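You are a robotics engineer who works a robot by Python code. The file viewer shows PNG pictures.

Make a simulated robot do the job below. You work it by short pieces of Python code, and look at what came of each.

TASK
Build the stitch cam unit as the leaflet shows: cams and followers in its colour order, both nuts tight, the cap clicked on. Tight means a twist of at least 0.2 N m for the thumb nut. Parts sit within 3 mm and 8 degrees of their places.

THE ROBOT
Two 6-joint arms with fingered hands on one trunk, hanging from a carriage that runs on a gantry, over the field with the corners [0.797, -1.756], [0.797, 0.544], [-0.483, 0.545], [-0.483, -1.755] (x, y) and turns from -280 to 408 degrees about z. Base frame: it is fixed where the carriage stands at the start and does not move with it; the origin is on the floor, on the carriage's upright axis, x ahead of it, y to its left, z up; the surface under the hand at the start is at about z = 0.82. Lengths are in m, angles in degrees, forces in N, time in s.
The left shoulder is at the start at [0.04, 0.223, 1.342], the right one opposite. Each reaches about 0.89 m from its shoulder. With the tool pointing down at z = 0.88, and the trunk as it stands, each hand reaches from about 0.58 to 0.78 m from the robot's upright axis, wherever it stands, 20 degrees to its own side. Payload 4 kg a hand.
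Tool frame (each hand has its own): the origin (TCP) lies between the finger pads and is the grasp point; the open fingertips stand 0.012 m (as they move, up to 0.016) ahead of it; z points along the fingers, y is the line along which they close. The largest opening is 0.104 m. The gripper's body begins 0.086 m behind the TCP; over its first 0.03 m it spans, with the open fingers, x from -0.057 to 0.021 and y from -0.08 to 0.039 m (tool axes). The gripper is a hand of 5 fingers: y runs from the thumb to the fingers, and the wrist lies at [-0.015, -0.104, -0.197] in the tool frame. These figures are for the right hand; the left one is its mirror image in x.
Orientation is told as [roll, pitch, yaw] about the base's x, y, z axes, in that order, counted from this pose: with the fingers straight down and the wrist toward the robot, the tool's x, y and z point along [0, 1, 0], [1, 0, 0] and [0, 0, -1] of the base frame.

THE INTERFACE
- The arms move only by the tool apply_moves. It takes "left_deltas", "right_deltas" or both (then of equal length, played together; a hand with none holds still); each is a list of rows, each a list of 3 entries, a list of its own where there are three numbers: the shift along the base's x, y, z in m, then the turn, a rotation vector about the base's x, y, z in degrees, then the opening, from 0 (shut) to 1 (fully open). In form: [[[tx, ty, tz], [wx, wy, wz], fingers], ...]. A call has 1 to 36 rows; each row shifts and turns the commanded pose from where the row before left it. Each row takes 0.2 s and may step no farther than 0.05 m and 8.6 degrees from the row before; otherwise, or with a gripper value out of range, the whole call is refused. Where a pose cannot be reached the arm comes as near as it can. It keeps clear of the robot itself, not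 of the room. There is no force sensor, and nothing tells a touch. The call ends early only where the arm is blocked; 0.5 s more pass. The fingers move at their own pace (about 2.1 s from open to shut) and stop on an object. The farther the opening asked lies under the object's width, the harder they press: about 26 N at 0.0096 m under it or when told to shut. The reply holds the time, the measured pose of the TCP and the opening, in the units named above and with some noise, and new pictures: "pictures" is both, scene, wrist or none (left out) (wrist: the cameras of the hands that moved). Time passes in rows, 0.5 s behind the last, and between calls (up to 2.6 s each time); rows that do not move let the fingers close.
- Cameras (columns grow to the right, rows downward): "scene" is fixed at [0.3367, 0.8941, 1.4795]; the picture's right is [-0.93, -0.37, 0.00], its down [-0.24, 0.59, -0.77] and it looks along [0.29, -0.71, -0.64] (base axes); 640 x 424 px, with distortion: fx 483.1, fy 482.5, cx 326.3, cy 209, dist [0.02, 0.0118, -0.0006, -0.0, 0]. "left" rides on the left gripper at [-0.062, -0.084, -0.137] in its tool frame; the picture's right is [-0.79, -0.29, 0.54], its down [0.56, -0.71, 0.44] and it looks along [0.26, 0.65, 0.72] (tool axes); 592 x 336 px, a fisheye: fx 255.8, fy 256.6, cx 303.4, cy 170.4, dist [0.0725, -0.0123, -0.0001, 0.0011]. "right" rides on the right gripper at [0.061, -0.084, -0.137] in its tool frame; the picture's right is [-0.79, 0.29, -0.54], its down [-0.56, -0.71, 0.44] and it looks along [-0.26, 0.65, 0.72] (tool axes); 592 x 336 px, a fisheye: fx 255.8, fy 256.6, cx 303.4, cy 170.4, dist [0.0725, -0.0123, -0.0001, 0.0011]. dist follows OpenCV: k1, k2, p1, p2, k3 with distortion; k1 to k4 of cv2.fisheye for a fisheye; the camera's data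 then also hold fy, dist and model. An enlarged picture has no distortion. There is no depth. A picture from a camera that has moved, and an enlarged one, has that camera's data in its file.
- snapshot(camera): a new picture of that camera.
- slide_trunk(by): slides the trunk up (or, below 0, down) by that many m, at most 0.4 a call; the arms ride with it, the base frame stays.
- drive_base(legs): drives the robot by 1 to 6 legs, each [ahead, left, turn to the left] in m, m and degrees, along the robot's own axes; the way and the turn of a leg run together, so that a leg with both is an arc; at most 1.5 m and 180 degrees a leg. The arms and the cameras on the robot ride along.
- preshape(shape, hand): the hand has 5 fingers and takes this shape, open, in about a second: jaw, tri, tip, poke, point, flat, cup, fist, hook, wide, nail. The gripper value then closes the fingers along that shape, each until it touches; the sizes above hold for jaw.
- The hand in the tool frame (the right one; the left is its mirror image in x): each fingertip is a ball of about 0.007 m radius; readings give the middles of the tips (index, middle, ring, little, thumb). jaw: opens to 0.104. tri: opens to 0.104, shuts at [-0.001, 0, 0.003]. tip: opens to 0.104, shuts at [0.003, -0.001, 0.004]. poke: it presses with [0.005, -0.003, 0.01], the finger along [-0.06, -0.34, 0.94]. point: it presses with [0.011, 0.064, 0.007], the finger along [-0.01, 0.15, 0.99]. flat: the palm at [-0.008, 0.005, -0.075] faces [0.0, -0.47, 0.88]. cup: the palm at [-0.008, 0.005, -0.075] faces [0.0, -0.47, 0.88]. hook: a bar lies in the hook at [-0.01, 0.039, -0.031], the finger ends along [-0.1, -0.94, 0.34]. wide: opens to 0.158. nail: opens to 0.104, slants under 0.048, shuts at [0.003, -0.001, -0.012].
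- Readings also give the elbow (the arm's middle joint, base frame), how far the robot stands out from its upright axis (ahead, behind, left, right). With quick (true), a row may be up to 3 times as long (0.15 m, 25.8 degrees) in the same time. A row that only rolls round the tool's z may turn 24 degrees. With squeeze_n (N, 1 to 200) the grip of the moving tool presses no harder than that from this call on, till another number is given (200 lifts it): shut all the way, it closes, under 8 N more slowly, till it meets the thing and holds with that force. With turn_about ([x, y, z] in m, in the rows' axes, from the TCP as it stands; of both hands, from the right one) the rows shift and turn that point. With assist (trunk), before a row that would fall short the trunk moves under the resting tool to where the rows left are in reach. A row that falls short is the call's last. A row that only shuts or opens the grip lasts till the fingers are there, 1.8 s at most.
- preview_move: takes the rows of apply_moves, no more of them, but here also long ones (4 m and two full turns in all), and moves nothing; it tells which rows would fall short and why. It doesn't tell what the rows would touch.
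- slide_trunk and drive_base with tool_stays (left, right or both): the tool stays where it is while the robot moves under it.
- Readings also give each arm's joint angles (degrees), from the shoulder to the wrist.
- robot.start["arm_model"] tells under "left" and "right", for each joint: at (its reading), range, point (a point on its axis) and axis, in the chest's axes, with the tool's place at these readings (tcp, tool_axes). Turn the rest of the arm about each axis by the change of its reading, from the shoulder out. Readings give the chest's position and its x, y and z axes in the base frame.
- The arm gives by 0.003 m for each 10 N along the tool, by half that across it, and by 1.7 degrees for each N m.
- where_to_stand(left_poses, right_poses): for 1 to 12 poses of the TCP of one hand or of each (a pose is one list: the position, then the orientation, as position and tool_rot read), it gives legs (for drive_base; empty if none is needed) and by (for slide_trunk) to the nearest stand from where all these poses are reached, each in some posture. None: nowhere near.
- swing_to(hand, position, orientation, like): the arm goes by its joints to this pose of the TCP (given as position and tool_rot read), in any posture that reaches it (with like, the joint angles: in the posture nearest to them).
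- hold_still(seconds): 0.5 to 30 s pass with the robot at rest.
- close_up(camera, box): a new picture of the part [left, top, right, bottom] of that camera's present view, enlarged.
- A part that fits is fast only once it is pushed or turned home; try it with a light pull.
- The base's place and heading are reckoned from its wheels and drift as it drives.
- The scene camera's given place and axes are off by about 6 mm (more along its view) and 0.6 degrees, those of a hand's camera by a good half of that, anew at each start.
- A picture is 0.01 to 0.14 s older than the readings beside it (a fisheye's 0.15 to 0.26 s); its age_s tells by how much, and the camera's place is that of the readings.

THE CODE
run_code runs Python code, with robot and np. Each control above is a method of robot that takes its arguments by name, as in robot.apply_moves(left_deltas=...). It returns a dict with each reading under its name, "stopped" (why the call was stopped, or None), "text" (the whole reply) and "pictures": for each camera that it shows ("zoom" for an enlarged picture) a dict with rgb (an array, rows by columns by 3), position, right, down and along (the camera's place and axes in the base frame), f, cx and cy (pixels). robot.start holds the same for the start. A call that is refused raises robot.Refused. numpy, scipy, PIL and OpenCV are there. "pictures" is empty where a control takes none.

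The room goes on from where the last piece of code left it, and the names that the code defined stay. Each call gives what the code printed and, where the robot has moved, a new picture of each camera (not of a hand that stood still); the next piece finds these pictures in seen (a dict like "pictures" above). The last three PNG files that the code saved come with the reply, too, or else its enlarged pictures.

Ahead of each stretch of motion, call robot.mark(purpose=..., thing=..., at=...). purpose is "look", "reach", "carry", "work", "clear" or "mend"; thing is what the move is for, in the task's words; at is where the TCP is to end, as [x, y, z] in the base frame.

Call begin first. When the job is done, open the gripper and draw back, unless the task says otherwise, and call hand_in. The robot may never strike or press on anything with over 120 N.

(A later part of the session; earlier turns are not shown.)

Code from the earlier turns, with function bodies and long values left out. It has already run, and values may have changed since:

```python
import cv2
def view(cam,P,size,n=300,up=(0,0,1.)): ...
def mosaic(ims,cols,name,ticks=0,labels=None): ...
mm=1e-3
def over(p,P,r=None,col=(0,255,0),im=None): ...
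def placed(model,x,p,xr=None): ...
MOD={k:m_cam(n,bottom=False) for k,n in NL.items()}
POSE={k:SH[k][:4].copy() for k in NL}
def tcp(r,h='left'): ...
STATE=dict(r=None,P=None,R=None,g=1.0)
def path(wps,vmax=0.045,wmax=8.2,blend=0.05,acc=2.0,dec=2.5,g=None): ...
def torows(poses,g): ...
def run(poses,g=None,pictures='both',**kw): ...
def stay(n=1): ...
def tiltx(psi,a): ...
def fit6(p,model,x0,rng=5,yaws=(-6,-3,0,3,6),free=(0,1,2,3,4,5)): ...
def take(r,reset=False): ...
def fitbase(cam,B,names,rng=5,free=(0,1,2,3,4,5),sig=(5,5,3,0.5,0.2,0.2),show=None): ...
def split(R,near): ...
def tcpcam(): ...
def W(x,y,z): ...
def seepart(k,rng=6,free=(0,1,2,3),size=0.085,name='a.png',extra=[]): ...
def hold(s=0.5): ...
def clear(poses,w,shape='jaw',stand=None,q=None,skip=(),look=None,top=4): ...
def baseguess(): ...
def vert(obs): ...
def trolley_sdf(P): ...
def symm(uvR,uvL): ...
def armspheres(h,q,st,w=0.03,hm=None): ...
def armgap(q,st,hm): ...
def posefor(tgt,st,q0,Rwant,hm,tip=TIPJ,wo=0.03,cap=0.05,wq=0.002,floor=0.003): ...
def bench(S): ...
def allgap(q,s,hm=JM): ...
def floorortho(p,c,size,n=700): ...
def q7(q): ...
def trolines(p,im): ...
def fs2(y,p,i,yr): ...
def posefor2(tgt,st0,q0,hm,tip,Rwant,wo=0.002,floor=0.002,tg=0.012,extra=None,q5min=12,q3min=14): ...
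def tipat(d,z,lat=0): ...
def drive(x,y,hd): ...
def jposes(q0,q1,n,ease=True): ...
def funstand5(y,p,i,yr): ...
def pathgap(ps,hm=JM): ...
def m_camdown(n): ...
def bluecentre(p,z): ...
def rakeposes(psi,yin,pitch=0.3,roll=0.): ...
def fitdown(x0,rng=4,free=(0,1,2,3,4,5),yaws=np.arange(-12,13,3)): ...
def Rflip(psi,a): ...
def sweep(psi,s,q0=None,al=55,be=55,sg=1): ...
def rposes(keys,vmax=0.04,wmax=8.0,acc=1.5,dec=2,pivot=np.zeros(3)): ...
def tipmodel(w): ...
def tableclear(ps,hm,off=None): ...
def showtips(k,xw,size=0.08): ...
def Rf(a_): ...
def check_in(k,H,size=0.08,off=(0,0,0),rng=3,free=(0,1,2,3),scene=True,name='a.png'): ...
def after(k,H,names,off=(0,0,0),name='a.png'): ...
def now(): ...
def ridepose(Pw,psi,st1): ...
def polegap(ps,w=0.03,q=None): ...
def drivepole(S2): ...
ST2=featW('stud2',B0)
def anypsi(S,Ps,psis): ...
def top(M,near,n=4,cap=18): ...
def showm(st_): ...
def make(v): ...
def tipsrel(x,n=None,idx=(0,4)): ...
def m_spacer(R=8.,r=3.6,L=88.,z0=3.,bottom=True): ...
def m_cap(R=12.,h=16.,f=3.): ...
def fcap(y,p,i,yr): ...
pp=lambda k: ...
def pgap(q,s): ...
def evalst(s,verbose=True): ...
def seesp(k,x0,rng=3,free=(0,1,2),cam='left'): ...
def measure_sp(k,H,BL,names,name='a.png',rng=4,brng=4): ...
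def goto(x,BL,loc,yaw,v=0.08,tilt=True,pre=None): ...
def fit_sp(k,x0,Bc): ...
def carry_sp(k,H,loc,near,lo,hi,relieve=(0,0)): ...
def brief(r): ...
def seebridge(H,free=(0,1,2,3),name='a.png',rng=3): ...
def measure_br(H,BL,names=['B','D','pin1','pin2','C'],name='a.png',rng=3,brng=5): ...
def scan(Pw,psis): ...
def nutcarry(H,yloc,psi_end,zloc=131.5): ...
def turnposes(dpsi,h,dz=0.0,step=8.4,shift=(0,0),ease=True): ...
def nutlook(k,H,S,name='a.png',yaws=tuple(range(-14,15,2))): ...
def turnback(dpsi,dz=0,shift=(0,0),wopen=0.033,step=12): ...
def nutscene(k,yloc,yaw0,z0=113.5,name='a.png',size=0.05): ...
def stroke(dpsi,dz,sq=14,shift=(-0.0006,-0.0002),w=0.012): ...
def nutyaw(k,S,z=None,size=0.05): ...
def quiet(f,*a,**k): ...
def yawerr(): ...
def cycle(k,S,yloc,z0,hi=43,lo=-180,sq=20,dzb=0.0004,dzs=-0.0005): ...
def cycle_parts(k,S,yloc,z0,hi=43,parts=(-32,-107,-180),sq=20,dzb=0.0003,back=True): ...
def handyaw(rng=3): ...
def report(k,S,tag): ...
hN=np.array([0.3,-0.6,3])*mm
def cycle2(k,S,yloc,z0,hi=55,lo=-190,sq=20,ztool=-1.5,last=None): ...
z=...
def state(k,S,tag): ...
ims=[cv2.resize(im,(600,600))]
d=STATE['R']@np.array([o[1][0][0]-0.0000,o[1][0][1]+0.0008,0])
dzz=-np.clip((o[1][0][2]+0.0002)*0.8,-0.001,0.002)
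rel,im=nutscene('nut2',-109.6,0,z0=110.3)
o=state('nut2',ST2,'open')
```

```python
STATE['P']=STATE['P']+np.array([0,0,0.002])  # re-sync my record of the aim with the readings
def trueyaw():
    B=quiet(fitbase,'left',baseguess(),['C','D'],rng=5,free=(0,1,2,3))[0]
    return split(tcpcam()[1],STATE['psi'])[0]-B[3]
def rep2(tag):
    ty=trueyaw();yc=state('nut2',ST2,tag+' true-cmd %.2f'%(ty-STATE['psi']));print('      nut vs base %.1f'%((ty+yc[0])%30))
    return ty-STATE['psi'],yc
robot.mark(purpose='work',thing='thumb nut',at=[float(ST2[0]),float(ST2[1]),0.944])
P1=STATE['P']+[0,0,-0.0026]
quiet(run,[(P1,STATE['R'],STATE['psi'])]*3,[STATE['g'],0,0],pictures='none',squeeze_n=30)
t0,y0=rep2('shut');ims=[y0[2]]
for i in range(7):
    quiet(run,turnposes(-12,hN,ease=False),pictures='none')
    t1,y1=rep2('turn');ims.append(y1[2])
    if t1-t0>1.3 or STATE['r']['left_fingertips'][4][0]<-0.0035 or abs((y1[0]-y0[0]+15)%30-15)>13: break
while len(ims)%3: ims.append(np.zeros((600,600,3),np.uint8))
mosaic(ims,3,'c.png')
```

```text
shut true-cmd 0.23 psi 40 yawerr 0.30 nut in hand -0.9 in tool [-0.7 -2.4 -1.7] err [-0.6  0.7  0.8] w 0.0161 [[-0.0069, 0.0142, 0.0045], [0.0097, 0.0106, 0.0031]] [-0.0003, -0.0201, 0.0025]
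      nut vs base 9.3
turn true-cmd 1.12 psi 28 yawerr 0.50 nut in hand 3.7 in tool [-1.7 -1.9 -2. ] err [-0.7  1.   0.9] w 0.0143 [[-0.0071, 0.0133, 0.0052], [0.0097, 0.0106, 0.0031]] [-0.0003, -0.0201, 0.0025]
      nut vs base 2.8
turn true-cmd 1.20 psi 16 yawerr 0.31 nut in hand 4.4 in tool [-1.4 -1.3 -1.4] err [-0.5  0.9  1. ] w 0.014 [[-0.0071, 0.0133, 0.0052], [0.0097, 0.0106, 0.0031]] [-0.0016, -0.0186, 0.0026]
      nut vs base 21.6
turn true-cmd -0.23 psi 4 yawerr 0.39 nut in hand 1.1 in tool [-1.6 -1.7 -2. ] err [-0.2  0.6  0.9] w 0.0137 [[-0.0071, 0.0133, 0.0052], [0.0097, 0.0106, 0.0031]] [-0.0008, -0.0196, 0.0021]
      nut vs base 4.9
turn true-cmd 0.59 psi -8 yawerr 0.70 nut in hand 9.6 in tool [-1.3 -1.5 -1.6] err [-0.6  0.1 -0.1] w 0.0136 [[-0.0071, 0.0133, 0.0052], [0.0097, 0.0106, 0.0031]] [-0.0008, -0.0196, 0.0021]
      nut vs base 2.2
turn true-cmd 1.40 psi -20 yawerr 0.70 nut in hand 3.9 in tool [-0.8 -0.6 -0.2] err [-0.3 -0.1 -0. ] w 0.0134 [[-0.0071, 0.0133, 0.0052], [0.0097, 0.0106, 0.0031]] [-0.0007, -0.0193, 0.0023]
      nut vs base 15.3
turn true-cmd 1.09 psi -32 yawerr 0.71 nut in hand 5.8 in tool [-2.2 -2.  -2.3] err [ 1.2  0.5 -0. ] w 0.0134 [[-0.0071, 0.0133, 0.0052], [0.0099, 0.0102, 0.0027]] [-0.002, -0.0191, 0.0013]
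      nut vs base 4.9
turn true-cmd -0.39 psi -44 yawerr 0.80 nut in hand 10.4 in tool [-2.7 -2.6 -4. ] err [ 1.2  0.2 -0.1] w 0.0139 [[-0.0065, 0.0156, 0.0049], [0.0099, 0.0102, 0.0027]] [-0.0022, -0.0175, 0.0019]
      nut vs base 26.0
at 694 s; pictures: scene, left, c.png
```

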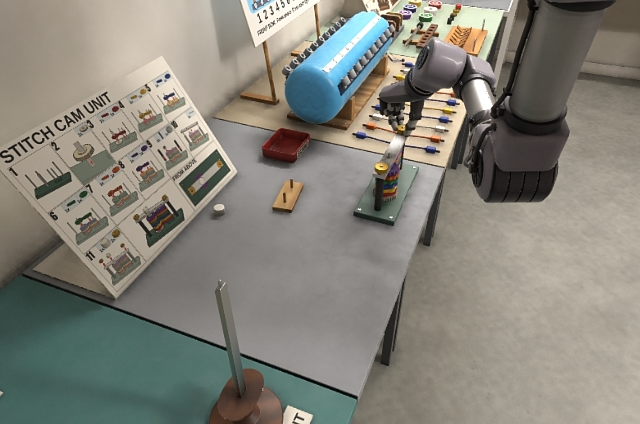

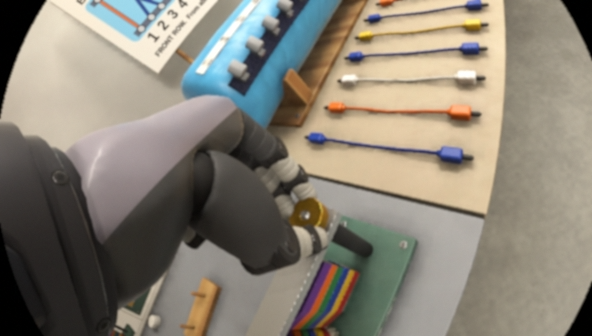

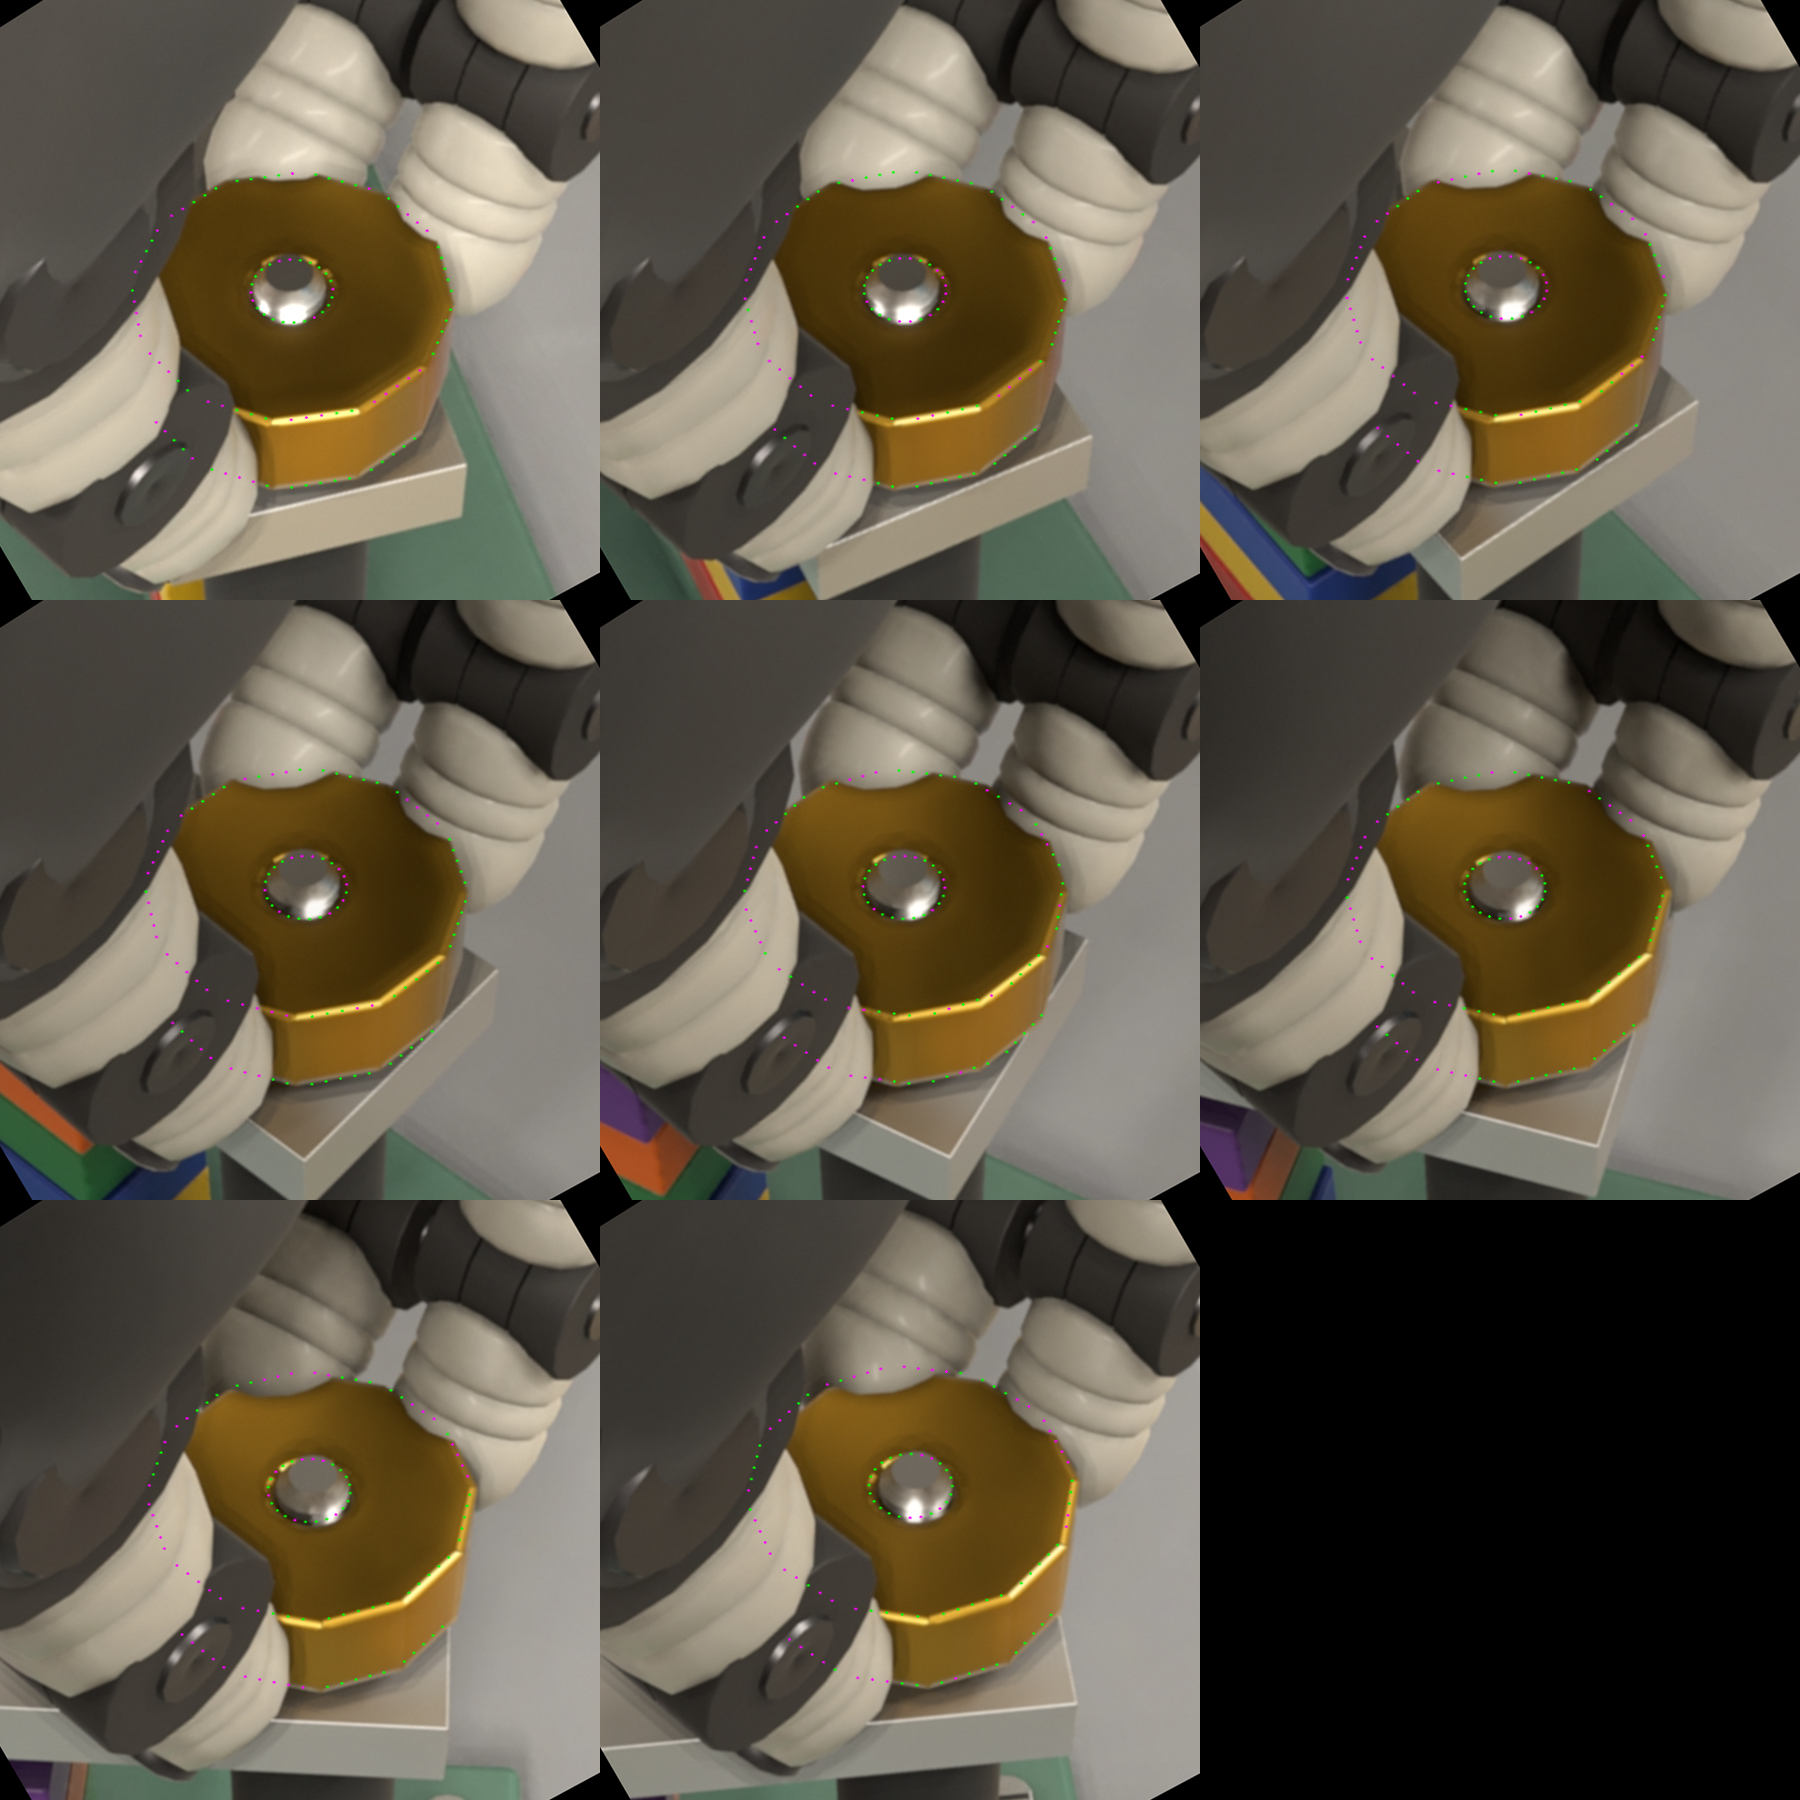

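```python
def nutangle():
    out=[quiet(nutscene,'nut2',-109.6,0,z0=110.1)[0]]
    return out[0]
ims=[];a=nutangle();print(np.round(a,2),a[3]%30);prev=a[3]
for i in range(4):
    quiet(run,turnposes(-10,hN,step=5,ease=False),pictures='none')
    y1=state('nut2',ST2,'turn');ims.append(y1[2])
    a=nutangle();dn=(a[3]-prev+15)%30-15;prev=a[3];print('    scene z %.2f yaw %.1f nut turned %.1f'%(a[2],a[3]%30,dn))
    if dn>-3.5 or STATE['r']['left_fingertips'][4][0]<-0.0045: break
ims.append(cv2.resize(quiet(nutscene,'nut2',-109.6,0,z0=110.1)[1],(600,600)))
while len(ims)%3: ims.append(np.zeros((600,600,3),np.uint8))
mosaic(ims,3,'c.png')
```

```text
[   0.05 -109.6   110.02   -4.2     0.      0.  ] 25.798133226251043
turn psi -54 yawerr 0.90 nut in hand 14.4 in tool [-0.4  0.3  0.8] err [ 1.3 -1.   1.4] w 0.0094 [[-0.0076, 0.0131, 0.0052], [0.0098, 0.0078, 0.0042]] [-0.0012, -0.0177, 0.0023]
    scene z 110.14 yaw 26.3 nut turned 0.5
at 695 s; pictures: scene, left, c.png
```

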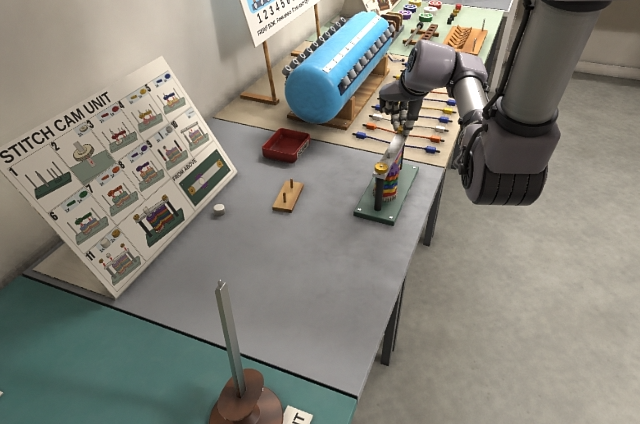

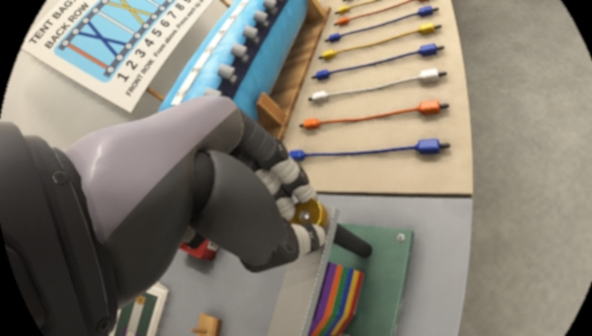

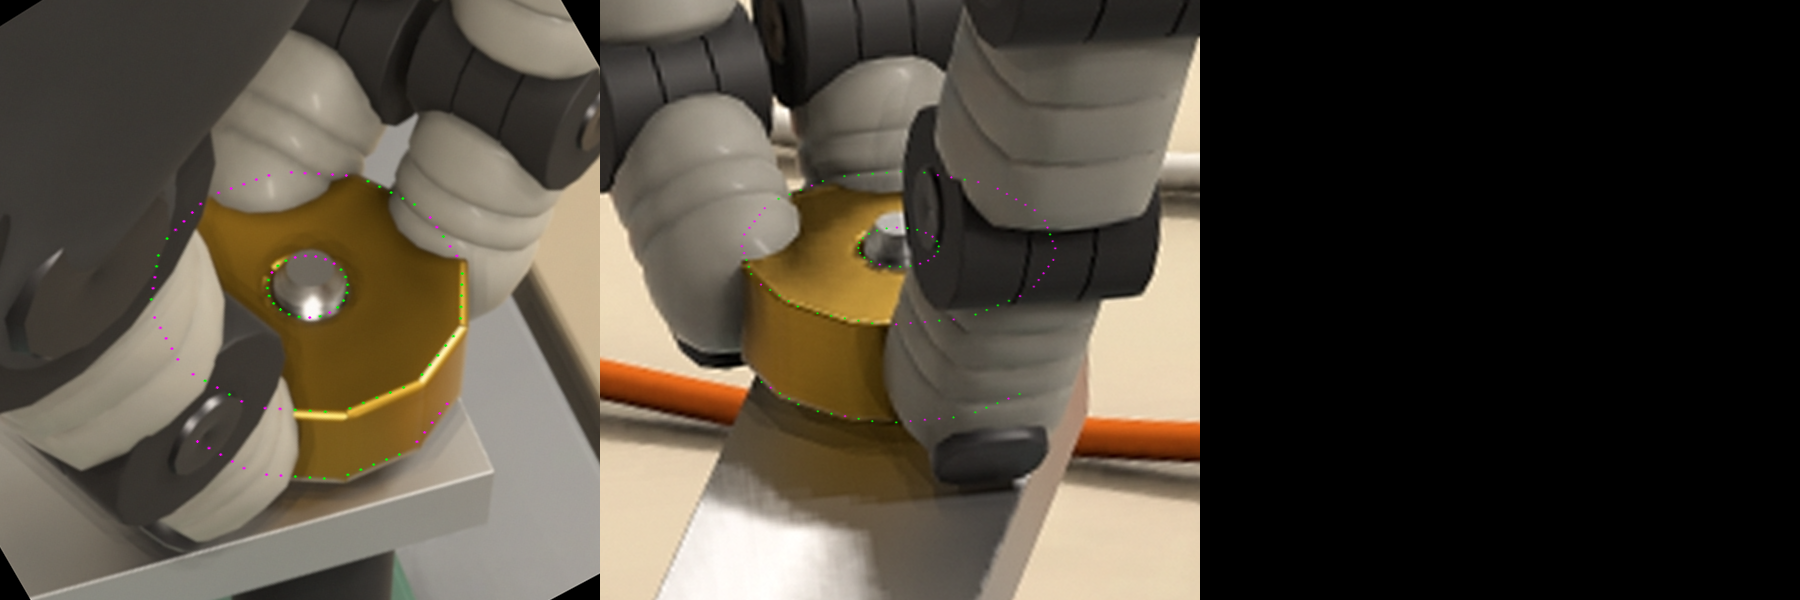

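```python
def handyaw2():
    Pm,Rm=tcpcam()
    xb=np.array([531.3,61.55,834.3+97.1,90,0,0]);xb[:3]+=(Pm-tcp(STATE['r'])[0])/mm
    p=view('left',np.array([0.531,-0.012,0.931]),0.10,900)
    o=fit6(p,MOD['bridge'],xb,rng=3,yaws=(-2,-1,0,1,2),free=(0,1,2,3))
    return split(Rm,STATE['psi'])[0]-(o[0][3]-90),o,over(p,placed(MOD['bridge'],o[0],p)[0],o[2][0])
ha=handyaw2();print('loaded true-cmd %.2f'%(ha[0]-STATE['psi']),ha[1][1],ha[1][3]);ya=state('nut2',ST2,'now')
quiet(run,turnposes(-8,hN,step=4,ease=False),pictures='none');quiet(hold)
hb=handyaw2();print('loaded true-cmd %.2f'%(hb[0]-STATE['psi']),hb[1][1]);yb=state('nut2',ST2,'turn')
print('nut vs bridge',(ha[0]+ya[0])%30,(hb[0]+yb[0])%30)
mosaic([cv2.resize(hb[2],(600,600)),ya[2],yb[2]],3,'c.png')
```

```text
loaded true-cmd 1.97 [(0.32, 0.056)] [0.1922 0.0993 0.2644 0.0425]
now psi -54 yawerr 0.90 nut in hand -14.1 in tool [-0.9 -0.5 -0.6] err [ 1.3 -1.   1.4] w 0.0094 [[-0.0076, 0.0131, 0.0052], [0.0098, 0.0078, 0.0042]] [-0.0012, -0.0177, 0.0023]
loaded true-cmd 0.93 [(0.34, 0.051)]
turn psi -62 yawerr 0.50 nut in hand -9.2 in tool [-1.1 -0.2  0.2] err [ 1.6 -0.8  1.6] w 0.0091 [[-0.0076, 0.0131, 0.0052], [0.0098, 0.0078, 0.0042]] [-0.0018, -0.0158, 0.0022]
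nut vs bridge 23.893627587126133 19.693298981885235
at 697 s; pictures: scene, left, c.png
```

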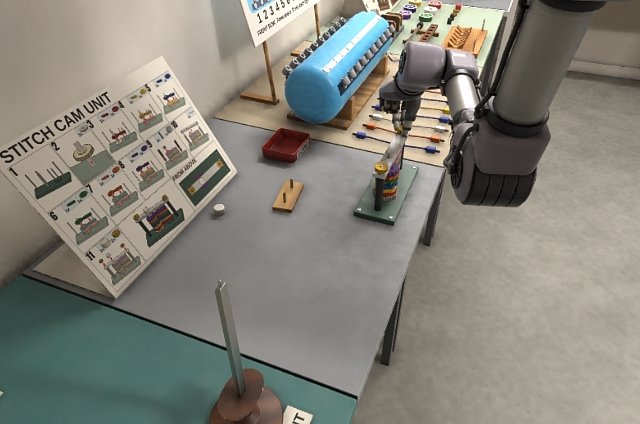

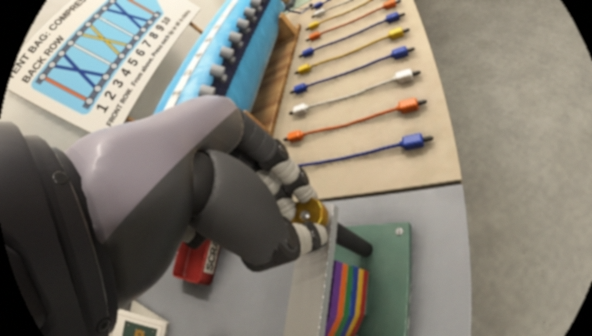

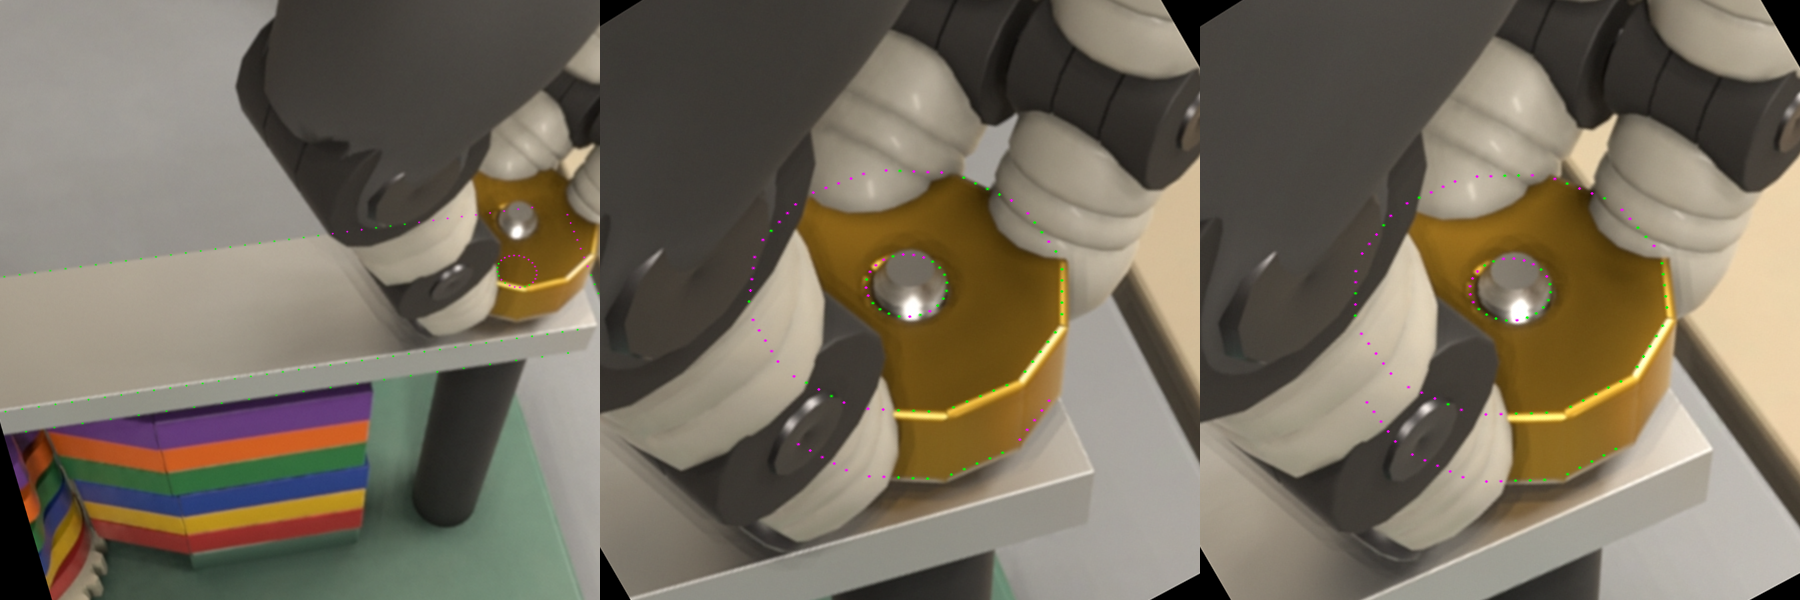

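```python
ims=[];prev=(hb[0]+yb[0])%30;stops=0
for i in range(4):
    quiet(run,turnposes(-10,hN,step=5,ease=False),pictures='none')
    hb=handyaw2();ys=[quiet(nutyaw,'nut2',ST2)[0] for _ in range(2)];yb=state('nut2',ST2,'turn true-cmd %.2f'%(hb[0]-STATE['psi']));ims.append(yb[2])
    ym=yb[0]+np.mean([0]+[(y-yb[0]+15)%30-15 for y in ys])
    a=(hb[0]+ym)%30;dn=(a-prev+15)%30-15;prev=a;print('    nut vs bridge %.1f turned %.1f'%(a,dn),hb[1][1])
    stops=stops+1 if dn>-2.5 else 0
    if stops>=2 or STATE['r']['left_fingertips'][4][0]<-0.0045 or hb[0]-STATE['psi']>2.6: break
ims.append(cv2.resize(hb[2],(600,600)))
while len(ims)%3: ims.append(np.zeros((600,600,3),np.uint8))
mosaic(ims,3,'c.png')
```

```text
turn true-cmd 1.63 psi -72 yawerr 0.71 nut in hand -8.1 in tool [-1.6 -1.1 -1.4] err [ 1.7 -1.1  1.5] w 0.0091 [[-0.0076, 0.0131, 0.0052], [0.0098, 0.0078, 0.0042]] [-0.0018, -0.0158, 0.0022]
    nut vs bridge 11.6 turned -8.1 [(0.32, 0.038)]
turn true-cmd 3.59 psi -82 yawerr 1.01 nut in hand -6.2 in tool [-0.7  0.6  1.4] err [ 1.7 -1.3  1.5] w 0.0091 [[-0.0076, 0.0131, 0.0052], [0.0098, 0.0078, 0.0042]] [-0.0018, -0.0158, 0.0022]
    nut vs bridge 5.5 turned -6.1 [(0.13, 0.093)]
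at 698 s; pictures: scene, left, c.png
```

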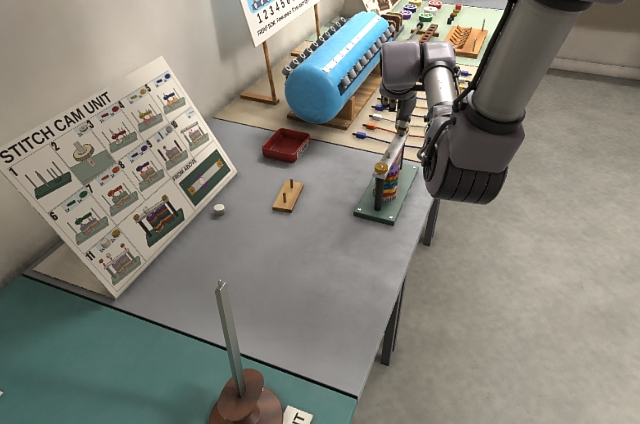

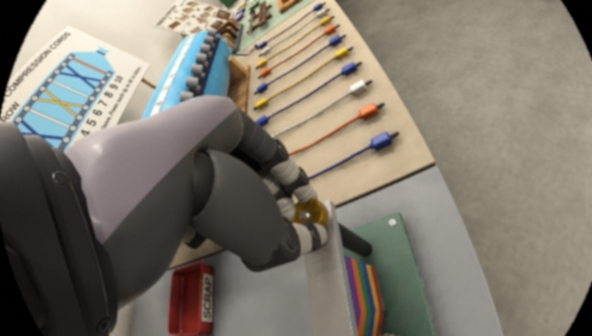

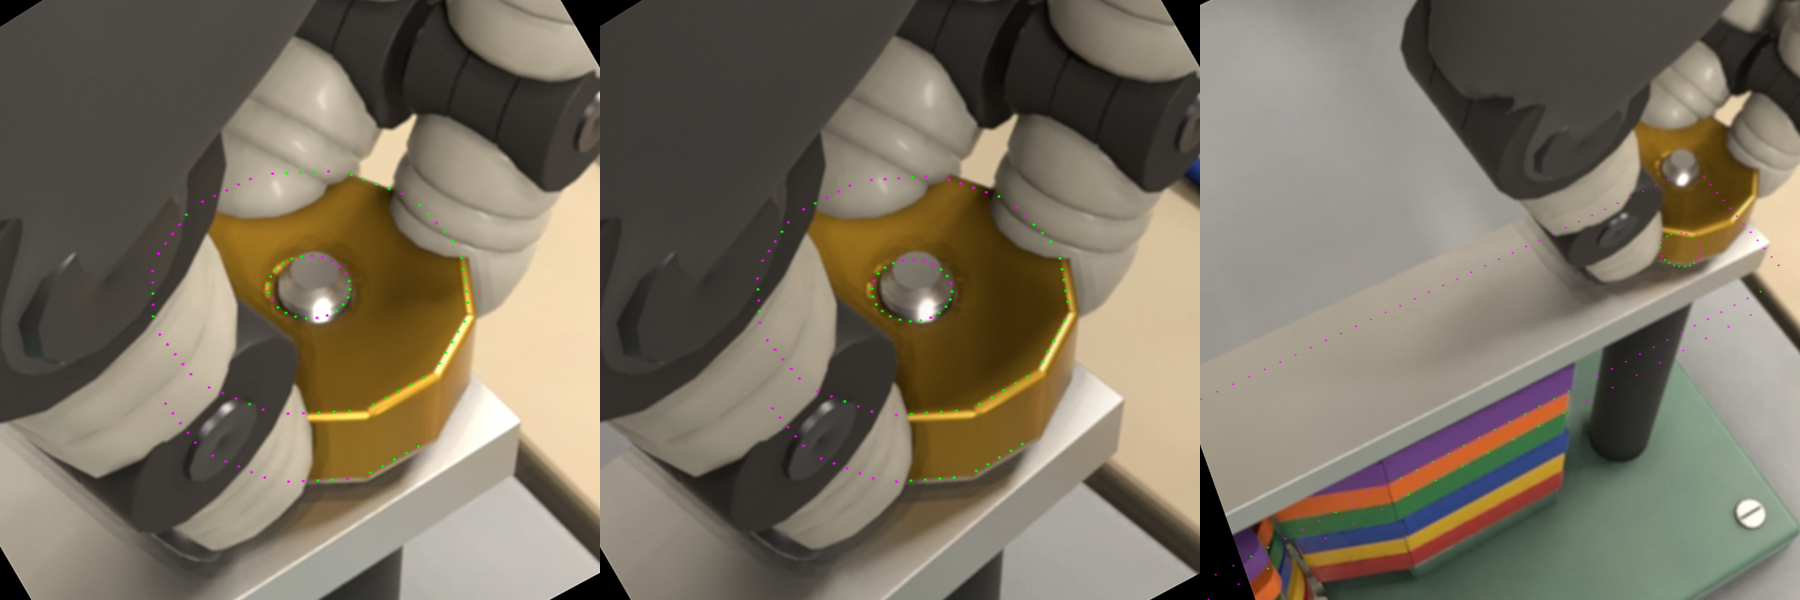

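```python
def inhandyaw(n=3):
    ys=[quiet(nutyaw,'nut2',ST2) for _ in range(n)];y=ys[0][0]
    return y+np.mean([(v[0]-y+15)%30-15 for v in ys]),ys[0][2]
ims=[];prev,im=inhandyaw();print('start',prev)
for i in range(5):
    quiet(run,turnposes(-10,hN,step=5,ease=False),pictures='none')
    y,im=inhandyaw();ims.append(im);lag=(y-prev+15)%30-15;prev=y;r=STATE['r']
    print('psi %.0f lag %.1f yawerr %.2f'%(STATE['psi'],lag,yawerr()),'err',np.round((tcp(r)[0]-STATE['P'])/mm,1),'w',r['left_gripper_width'],r['left_fingertips'][:2],r['left_fingertips'][4])
    if lag>6 or lag<-6 or r['left_fingertips'][4][0]<-0.004 or yawerr()>1.35: break
while len(ims)%3: ims.append(np.zeros((600,600,3),np.uint8))
mosaic(ims,3,'c.png')
```

```text
start -6.160823221685267
psi -92 lag -1.2 yawerr 1.21 err [ 2.  -1.4  1.6] w 0.0091 [[-0.0068, 0.0143, 0.0047], [0.0098, 0.0078, 0.0042]] [-0.0018, -0.0158, 0.0022]
!! clock: 699.7
left_position: [0.5364, -0.0528, 0.9466]
left_tool_rot: [0.6, -2.2, -101.4]
left_gripper_width: 0.0025
left_shape: tri
left_fingertips: [[-0.006, 0.0103, 0.006], [0.0096, 0.004, 0.0045], [0.0271, -0.0047, -0.0656], [0.0434, -0.0074, -0.0711], [0.0107, -0.001, -0.0027]]
left_joint angles: [8.3, 13.7, 0.0, 92.0, 33.8, -66.4, -33.4]
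left_elbow: [0.4036, 0.3267, 1.1337]
right_position: [-0.1358, 0.0819, 1.1944]
right_tool_rot: [-171.9, 75.9, 65.5]
right_gripper_width: 0.1037
right_shape: jaw
right_fingertips: [[0.0109, 0.057, 0.0029], [-0.0099, 0.0589, 0.0039], [-0.0305, 0.059, 0.0004], [-0.0545, 0.0557, -0.0183], [-0.0001, -0.0591, 0.0027]]
right_joint angles: [-38.4, 100.0, 0.0, 1
t 699.7 stopped None pos [0.5364, -0.0528, 0.9466] rot [0.6, -2.2, -101.4] w 0.0025 q [8.3, 13.7, 0.0, 92.0, 33.8, -66.4, -33.4] base [0.0799, 0.3373, -70.2] chest z 1.4595
  tips [[-0.006, 0.0103, 0.006], [0.0096, 0.004, 0.0045], [0.0271, -0.0047, -0.0656], [0.0434, -0.0074, -0.0711], [0.0107, -0.001, -0.0027]]
  err mm [ 4.  -4.7  4.3] deg [-0.67 -0.48  0.62]

psi -102 lag -6.5 yawerr 0.62 err [ 4.  -4.7  4.3] w 0.0025 [[-0.006, 0.0103, 0.006], [0.0096, 0.004, 0.0045]] [0.0107, -0.001, -0.0027]
at 700 s; pictures: scene, left, c.png
```

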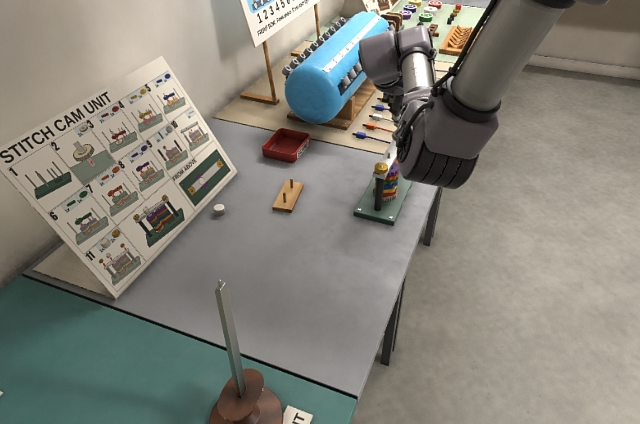

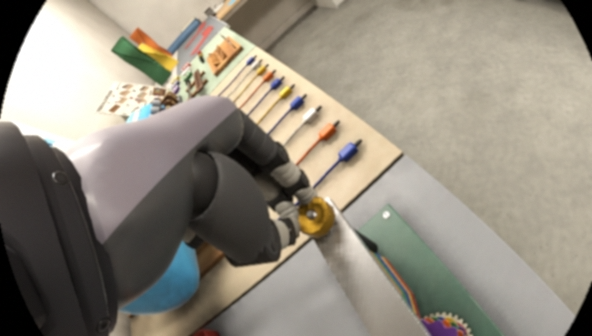

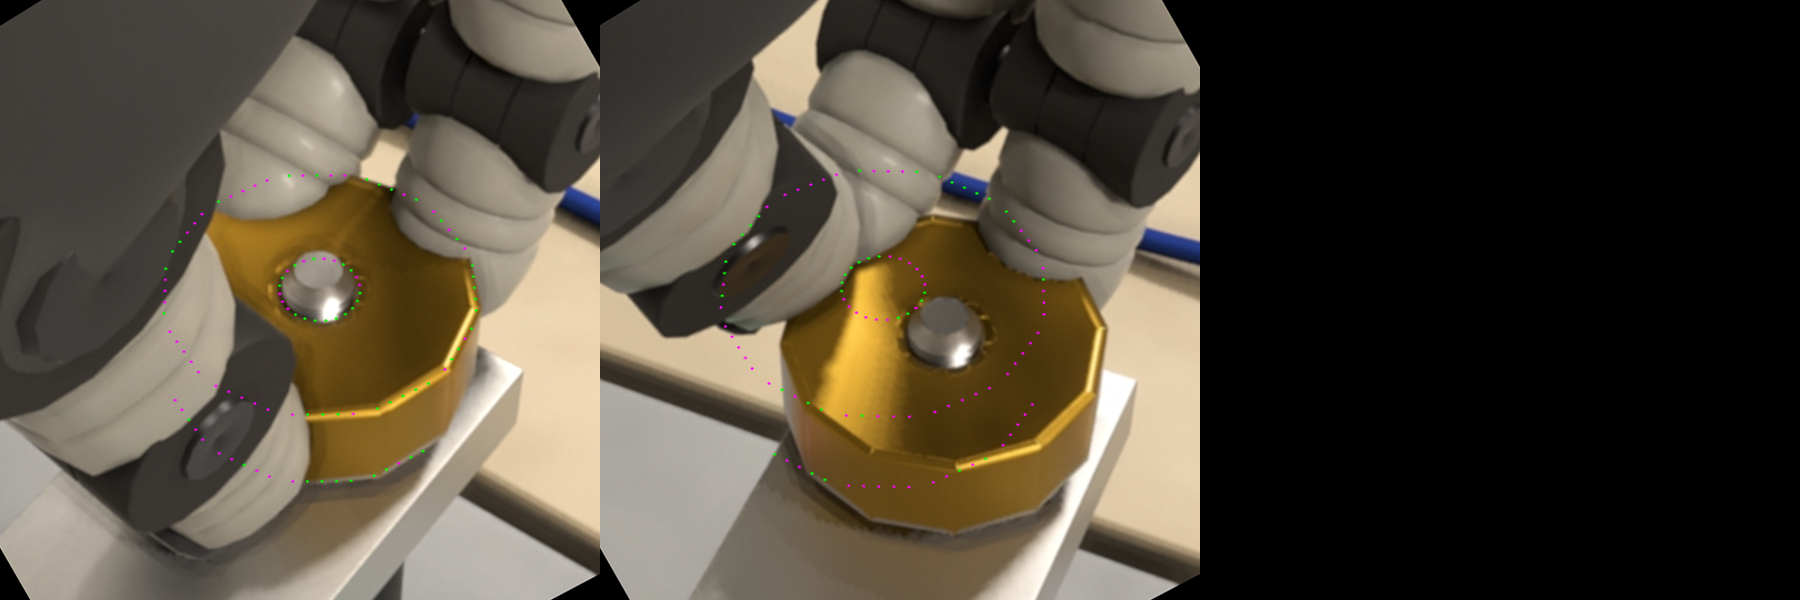

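```python
robot.mark(purpose='clear',thing='thumb nut',at=[float(ST2[0]),float(ST2[1]),0.972])
P0=STATE['P'].copy()
r=run([(P0+[0.002,-0.002,0.010],STATE['R'],STATE['psi']),(P0+[0.002,-0.002,0.028],STATE['R'],STATE['psi'])],0.036/0.104,pictures='none')
print('unloaded yawerr',yawerr())
take(r);e=tcp(r)[0]-STATE['P'];print(e)
mosaic([view('left',np.array([ST2[0],ST2[1],0.94]),0.07,600),view('scene',np.array([ST2[0],ST2[1],0.94]),0.1,600)],2,'c.png')
```

```text
t 700.6 stopped None pos [0.533, -0.0496, 0.9699] rot [0.1, -1.7, -101.6] w 0.0316 q [8.4, 14.7, 0.0, 96.3, 34.0, -70.6, -30.6] base [0.0798, 0.3375, -70.2] chest z 1.4598
  tips [[-0.0076, 0.0266, 0.0044], [0.0102, 0.0238, 0.0045], [0.0263, -0.0067, -0.0556], [0.0419, -0.0085, -0.0619], [-0.0001, -0.0254, 0.003]]
  err mm [-1.4  0.5 -0.4] deg [-0.08 -0.09  0.4 ]
unloaded yawerr 0.40302593653268104
[-0.0014  0.0005 -0.0004]
at 701 s; pictures: scene, left, c.png
```

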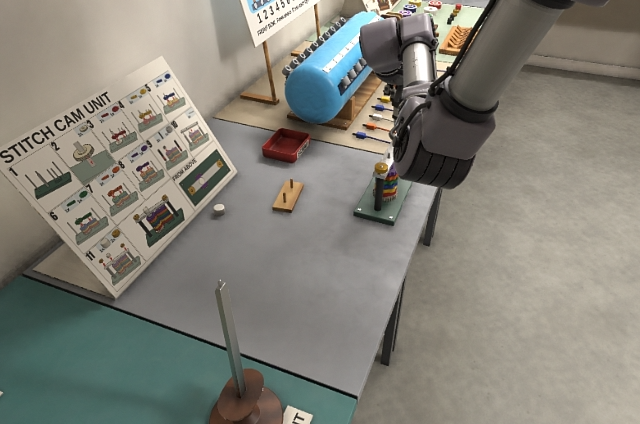

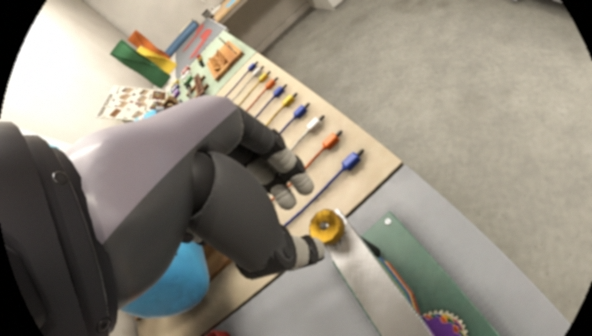

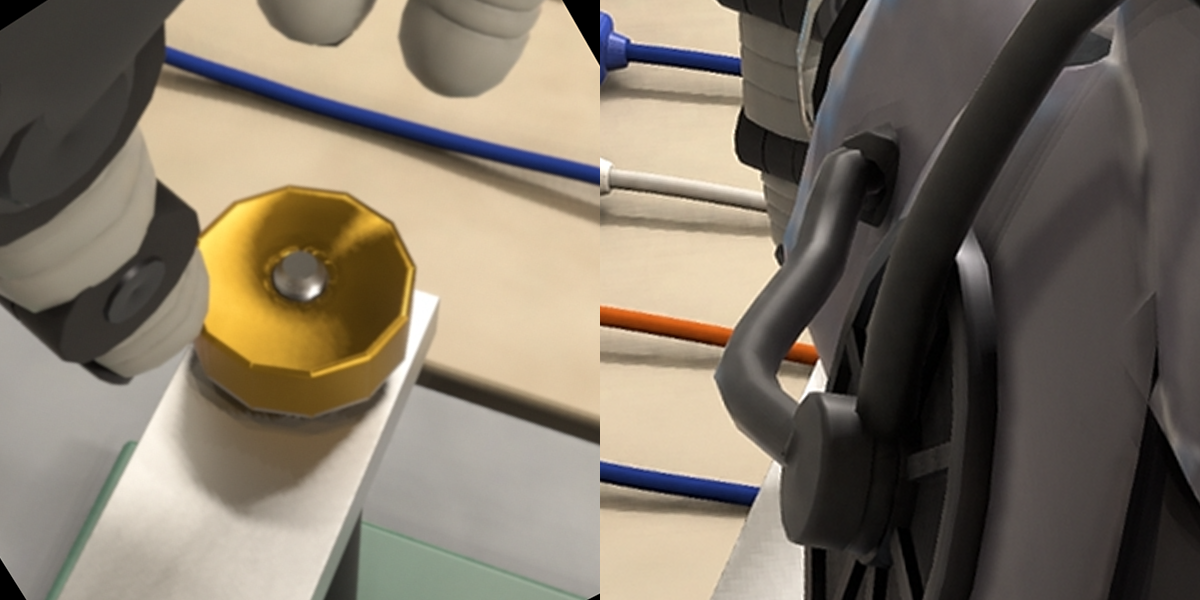

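```python
x0=np.array([ST2[0]/mm,ST2[1]/mm,944.4,0,0,0]);p=view('left',x0[:3]*mm,0.05,600)
o=fit6(p,MOD['nut2'],x0,rng=3,yaws=tuple(range(-15,15,3)),free=(0,1,2,3));print(np.round(o[0],1),o[0][3]%30,o[1])
P0=STATE['P'].copy()
Pc=W(POSE['cap'][0]*mm,POSE['cap'][1]*mm,0.870)
best=None
for pg in (0,10,20):
  for mid,pm in (((0.63,0.03,0.975),-55),((0.62,0.05,0.975),-45),((0.65,0.04,0.97),-40)):
    wps=[(np.array(mid),pm,1,tiltx(pm,-1.5)),(Pc+[-0.03,-0.025,0.05],pg-3,1,tiltx(pg,-1.5)),(Pc,pg,0.7,tiltx(pg,-1.5))]
    ps=path(wps,blend=0.04);print(pg,mid,pm,end=' ');clear(ps,0.036,'tri')
```

```text
[531.2 -48.5 944.4  -0.1   0.    0. ] 29.94675573736563 [(0.76, 0.107)]
0 (0.63, 0.03, 0.975) -55 rows 17 margin 38@0 dq 10 err 0.0000 q [ -3.  38.  59.   0. -45.  76.] | fingers-stud2 17@1, thumb-stud2 25@0, fingers-leaflet 29@16, fingers-tube2 38@1
0 (0.62, 0.05, 0.975) -45 rows 17 margin 38@0 dq 10 err 0.0000 q [ -3.  38.  59.   0. -45.  76.] | fingers-stud2 16@1, thumb-stud2 25@0, fingers-leaflet 29@16, fingers-tube2 37@1
0 (0.65, 0.04, 0.97) -40 rows 18 margin 38@0 dq 9 err 0.0000 q [ -3.  38.  59.   0. -45.  76.] | fingers-stud2 17@1, thumb-stud2 25@0, fingers-leaflet 29@17, fingers-tube2 37@1
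10 (0.63, 0.03, 0.975) -55 rows 18 margin 38@0 dq 9 err 0.0000 q [  1.  36.  57.  -3. -51.  83.] | fingers-stud2 17@1, thumb-stud2 25@0, fingers-leaflet 28@17, fingers-tube2 38@1
10 (0.62, 0.05, 0.975) -45 rows 18 margin 38@0 dq 9 err 0.0000 q [  1.  36.  57.  -3. -51.  83.] | fingers-stud2 16@1, thumb-stud2 25@0, fingers-leaflet 28@17, fingers-tube2 37@1
10 (0.65, 0.04, 0.97) -40 rows 18 margin 38@0 dq 9 err 0.0000 q [  1.  36.  57.  -3. -51.  83.] | fingers-stud2 17@1, thumb-stud2 25@0, fingers-leaflet 28@17, fingers-tube2 37@1
20 (0.63, 0.03, 0.975) -55 rows 19 margin 38@0 dq 9 err 0.0000 q [  5.  34.  53.  -5. -57.  90.] | fingers-stud2 17@1, thumb-stud2 25@0, fingers-leaflet 28@18, fingers-tube2 38@1
20 (0.62, 0.05, 0.975) -45 rows 19 margin 38@0 dq 9 err 0.0000 q [  5.  34.  53.  -5. -57.  90.] | fingers-stud2 16@1, thumb-stud2 25@0, fingers-leaflet 28@18, fingers-tube2 37@1
20 (0.65, 0.04, 0.97) -40 rows 19 margin 38@0 dq 9 err 0.0000 q [  5.  34.  53.  -5. -57.  90.] | fingers-stud2 17@1, thumb-stud2 25@0, fingers-leaflet 28@18, fingers-tube2 37@1
at 701 s; pictures: 1838_zoom.png
```

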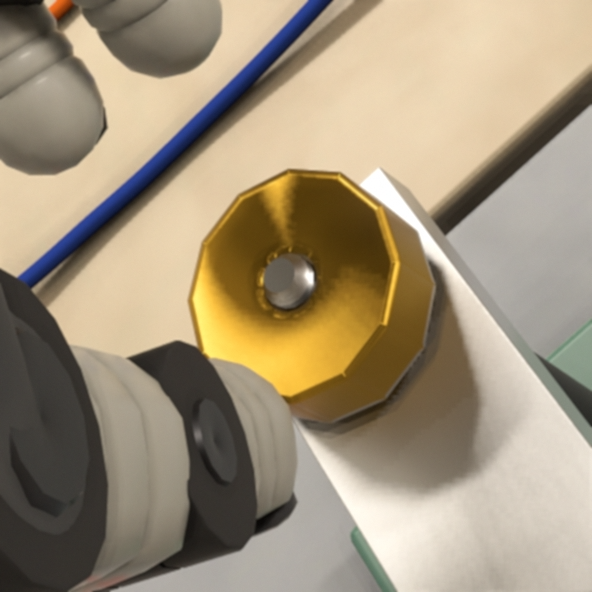

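```python
pg=10
wps=[(np.array([0.63,0.03,0.978]),-55,1,tiltx(-55,-1.5)),(Pc+[-0.03,-0.025,0.05],pg-3,1,tiltx(pg,-1.5)),(Pc,pg,0.7,tiltx(pg,-1.5))]
ps=path(wps,blend=0.04);polegap(ps)
t=robot.preview_move(left_deltas=torows(ps,0.35))['text'].split('left fingertips')[0];print(t)
if t.startswith('every row'):
    robot.mark(purpose='reach',thing='cap',at=[float(Pc[0]),float(Pc[1]),0.835])
    r=run(ps,0.035/0.104,pictures='none');hold()
    x=seepart('cap',size=0.06,free=(0,1,2),extra=[view('scene',np.array([0.847,0.2417,0.84]),0.12,520)])
    print(tcp(STATE['r'])[0],tcpcam()[0])
```

```text
pole 128 ('elbow', 12)
every row is in reach

t 704.7 stopped None pos [0.8467, 0.2399, 0.8719] rot [-0.1, -1.4, 10.3] w 0.0347 q [0.4, 35.9, 0.0, 57.4, -2.7, -51.8, 83.8] base [0.0799, 0.3374, -70.2] chest z 1.4598
  tips [[-0.0082, 0.0252, 0.0039], [0.0096, 0.0251, 0.0035], [0.0263, -0.0067, -0.0556], [0.0419, -0.0085, -0.0619], [-0.0001, -0.0254, 0.003]]
  err mm [-1.7 -1.3  0.6] deg [-0.12  0.08  0.3 ]
t 705.2 stopped None pos [0.8467, 0.2401, 0.872] rot [-0.1, -1.3, 10.2] w 0.0347 q [0.4, 35.9, 0.0, 57.5, -2.8, -51.8, 83.9] base [0.0799, 0.3374, -70.2] chest z 1.4598
  tips [[-0.0082, 0.0252, 0.0039], [0.0096, 0.0251, 0.0035], [0.0263, -0.0067, -0.0556], [0.0419, -0.0085, -0.0619], [-0.0001, -0.0254, 0.003]]
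  err mm [-1.7 -1.1  0.7]
cap [847.22 242.31 834.7    0.     0.     0.  ] vs plan [ 0.69  1.93 -2.19  0.  ] [(0.78, 0.026)] sd [0.13 0.11 0.27] in tool [ 1.79  0.15 36.35]
[0.8467 0.2401 0.872 ] [0.8465 0.2404 0.871 ]
at 705 s; pictures: scene, left, a.png
```

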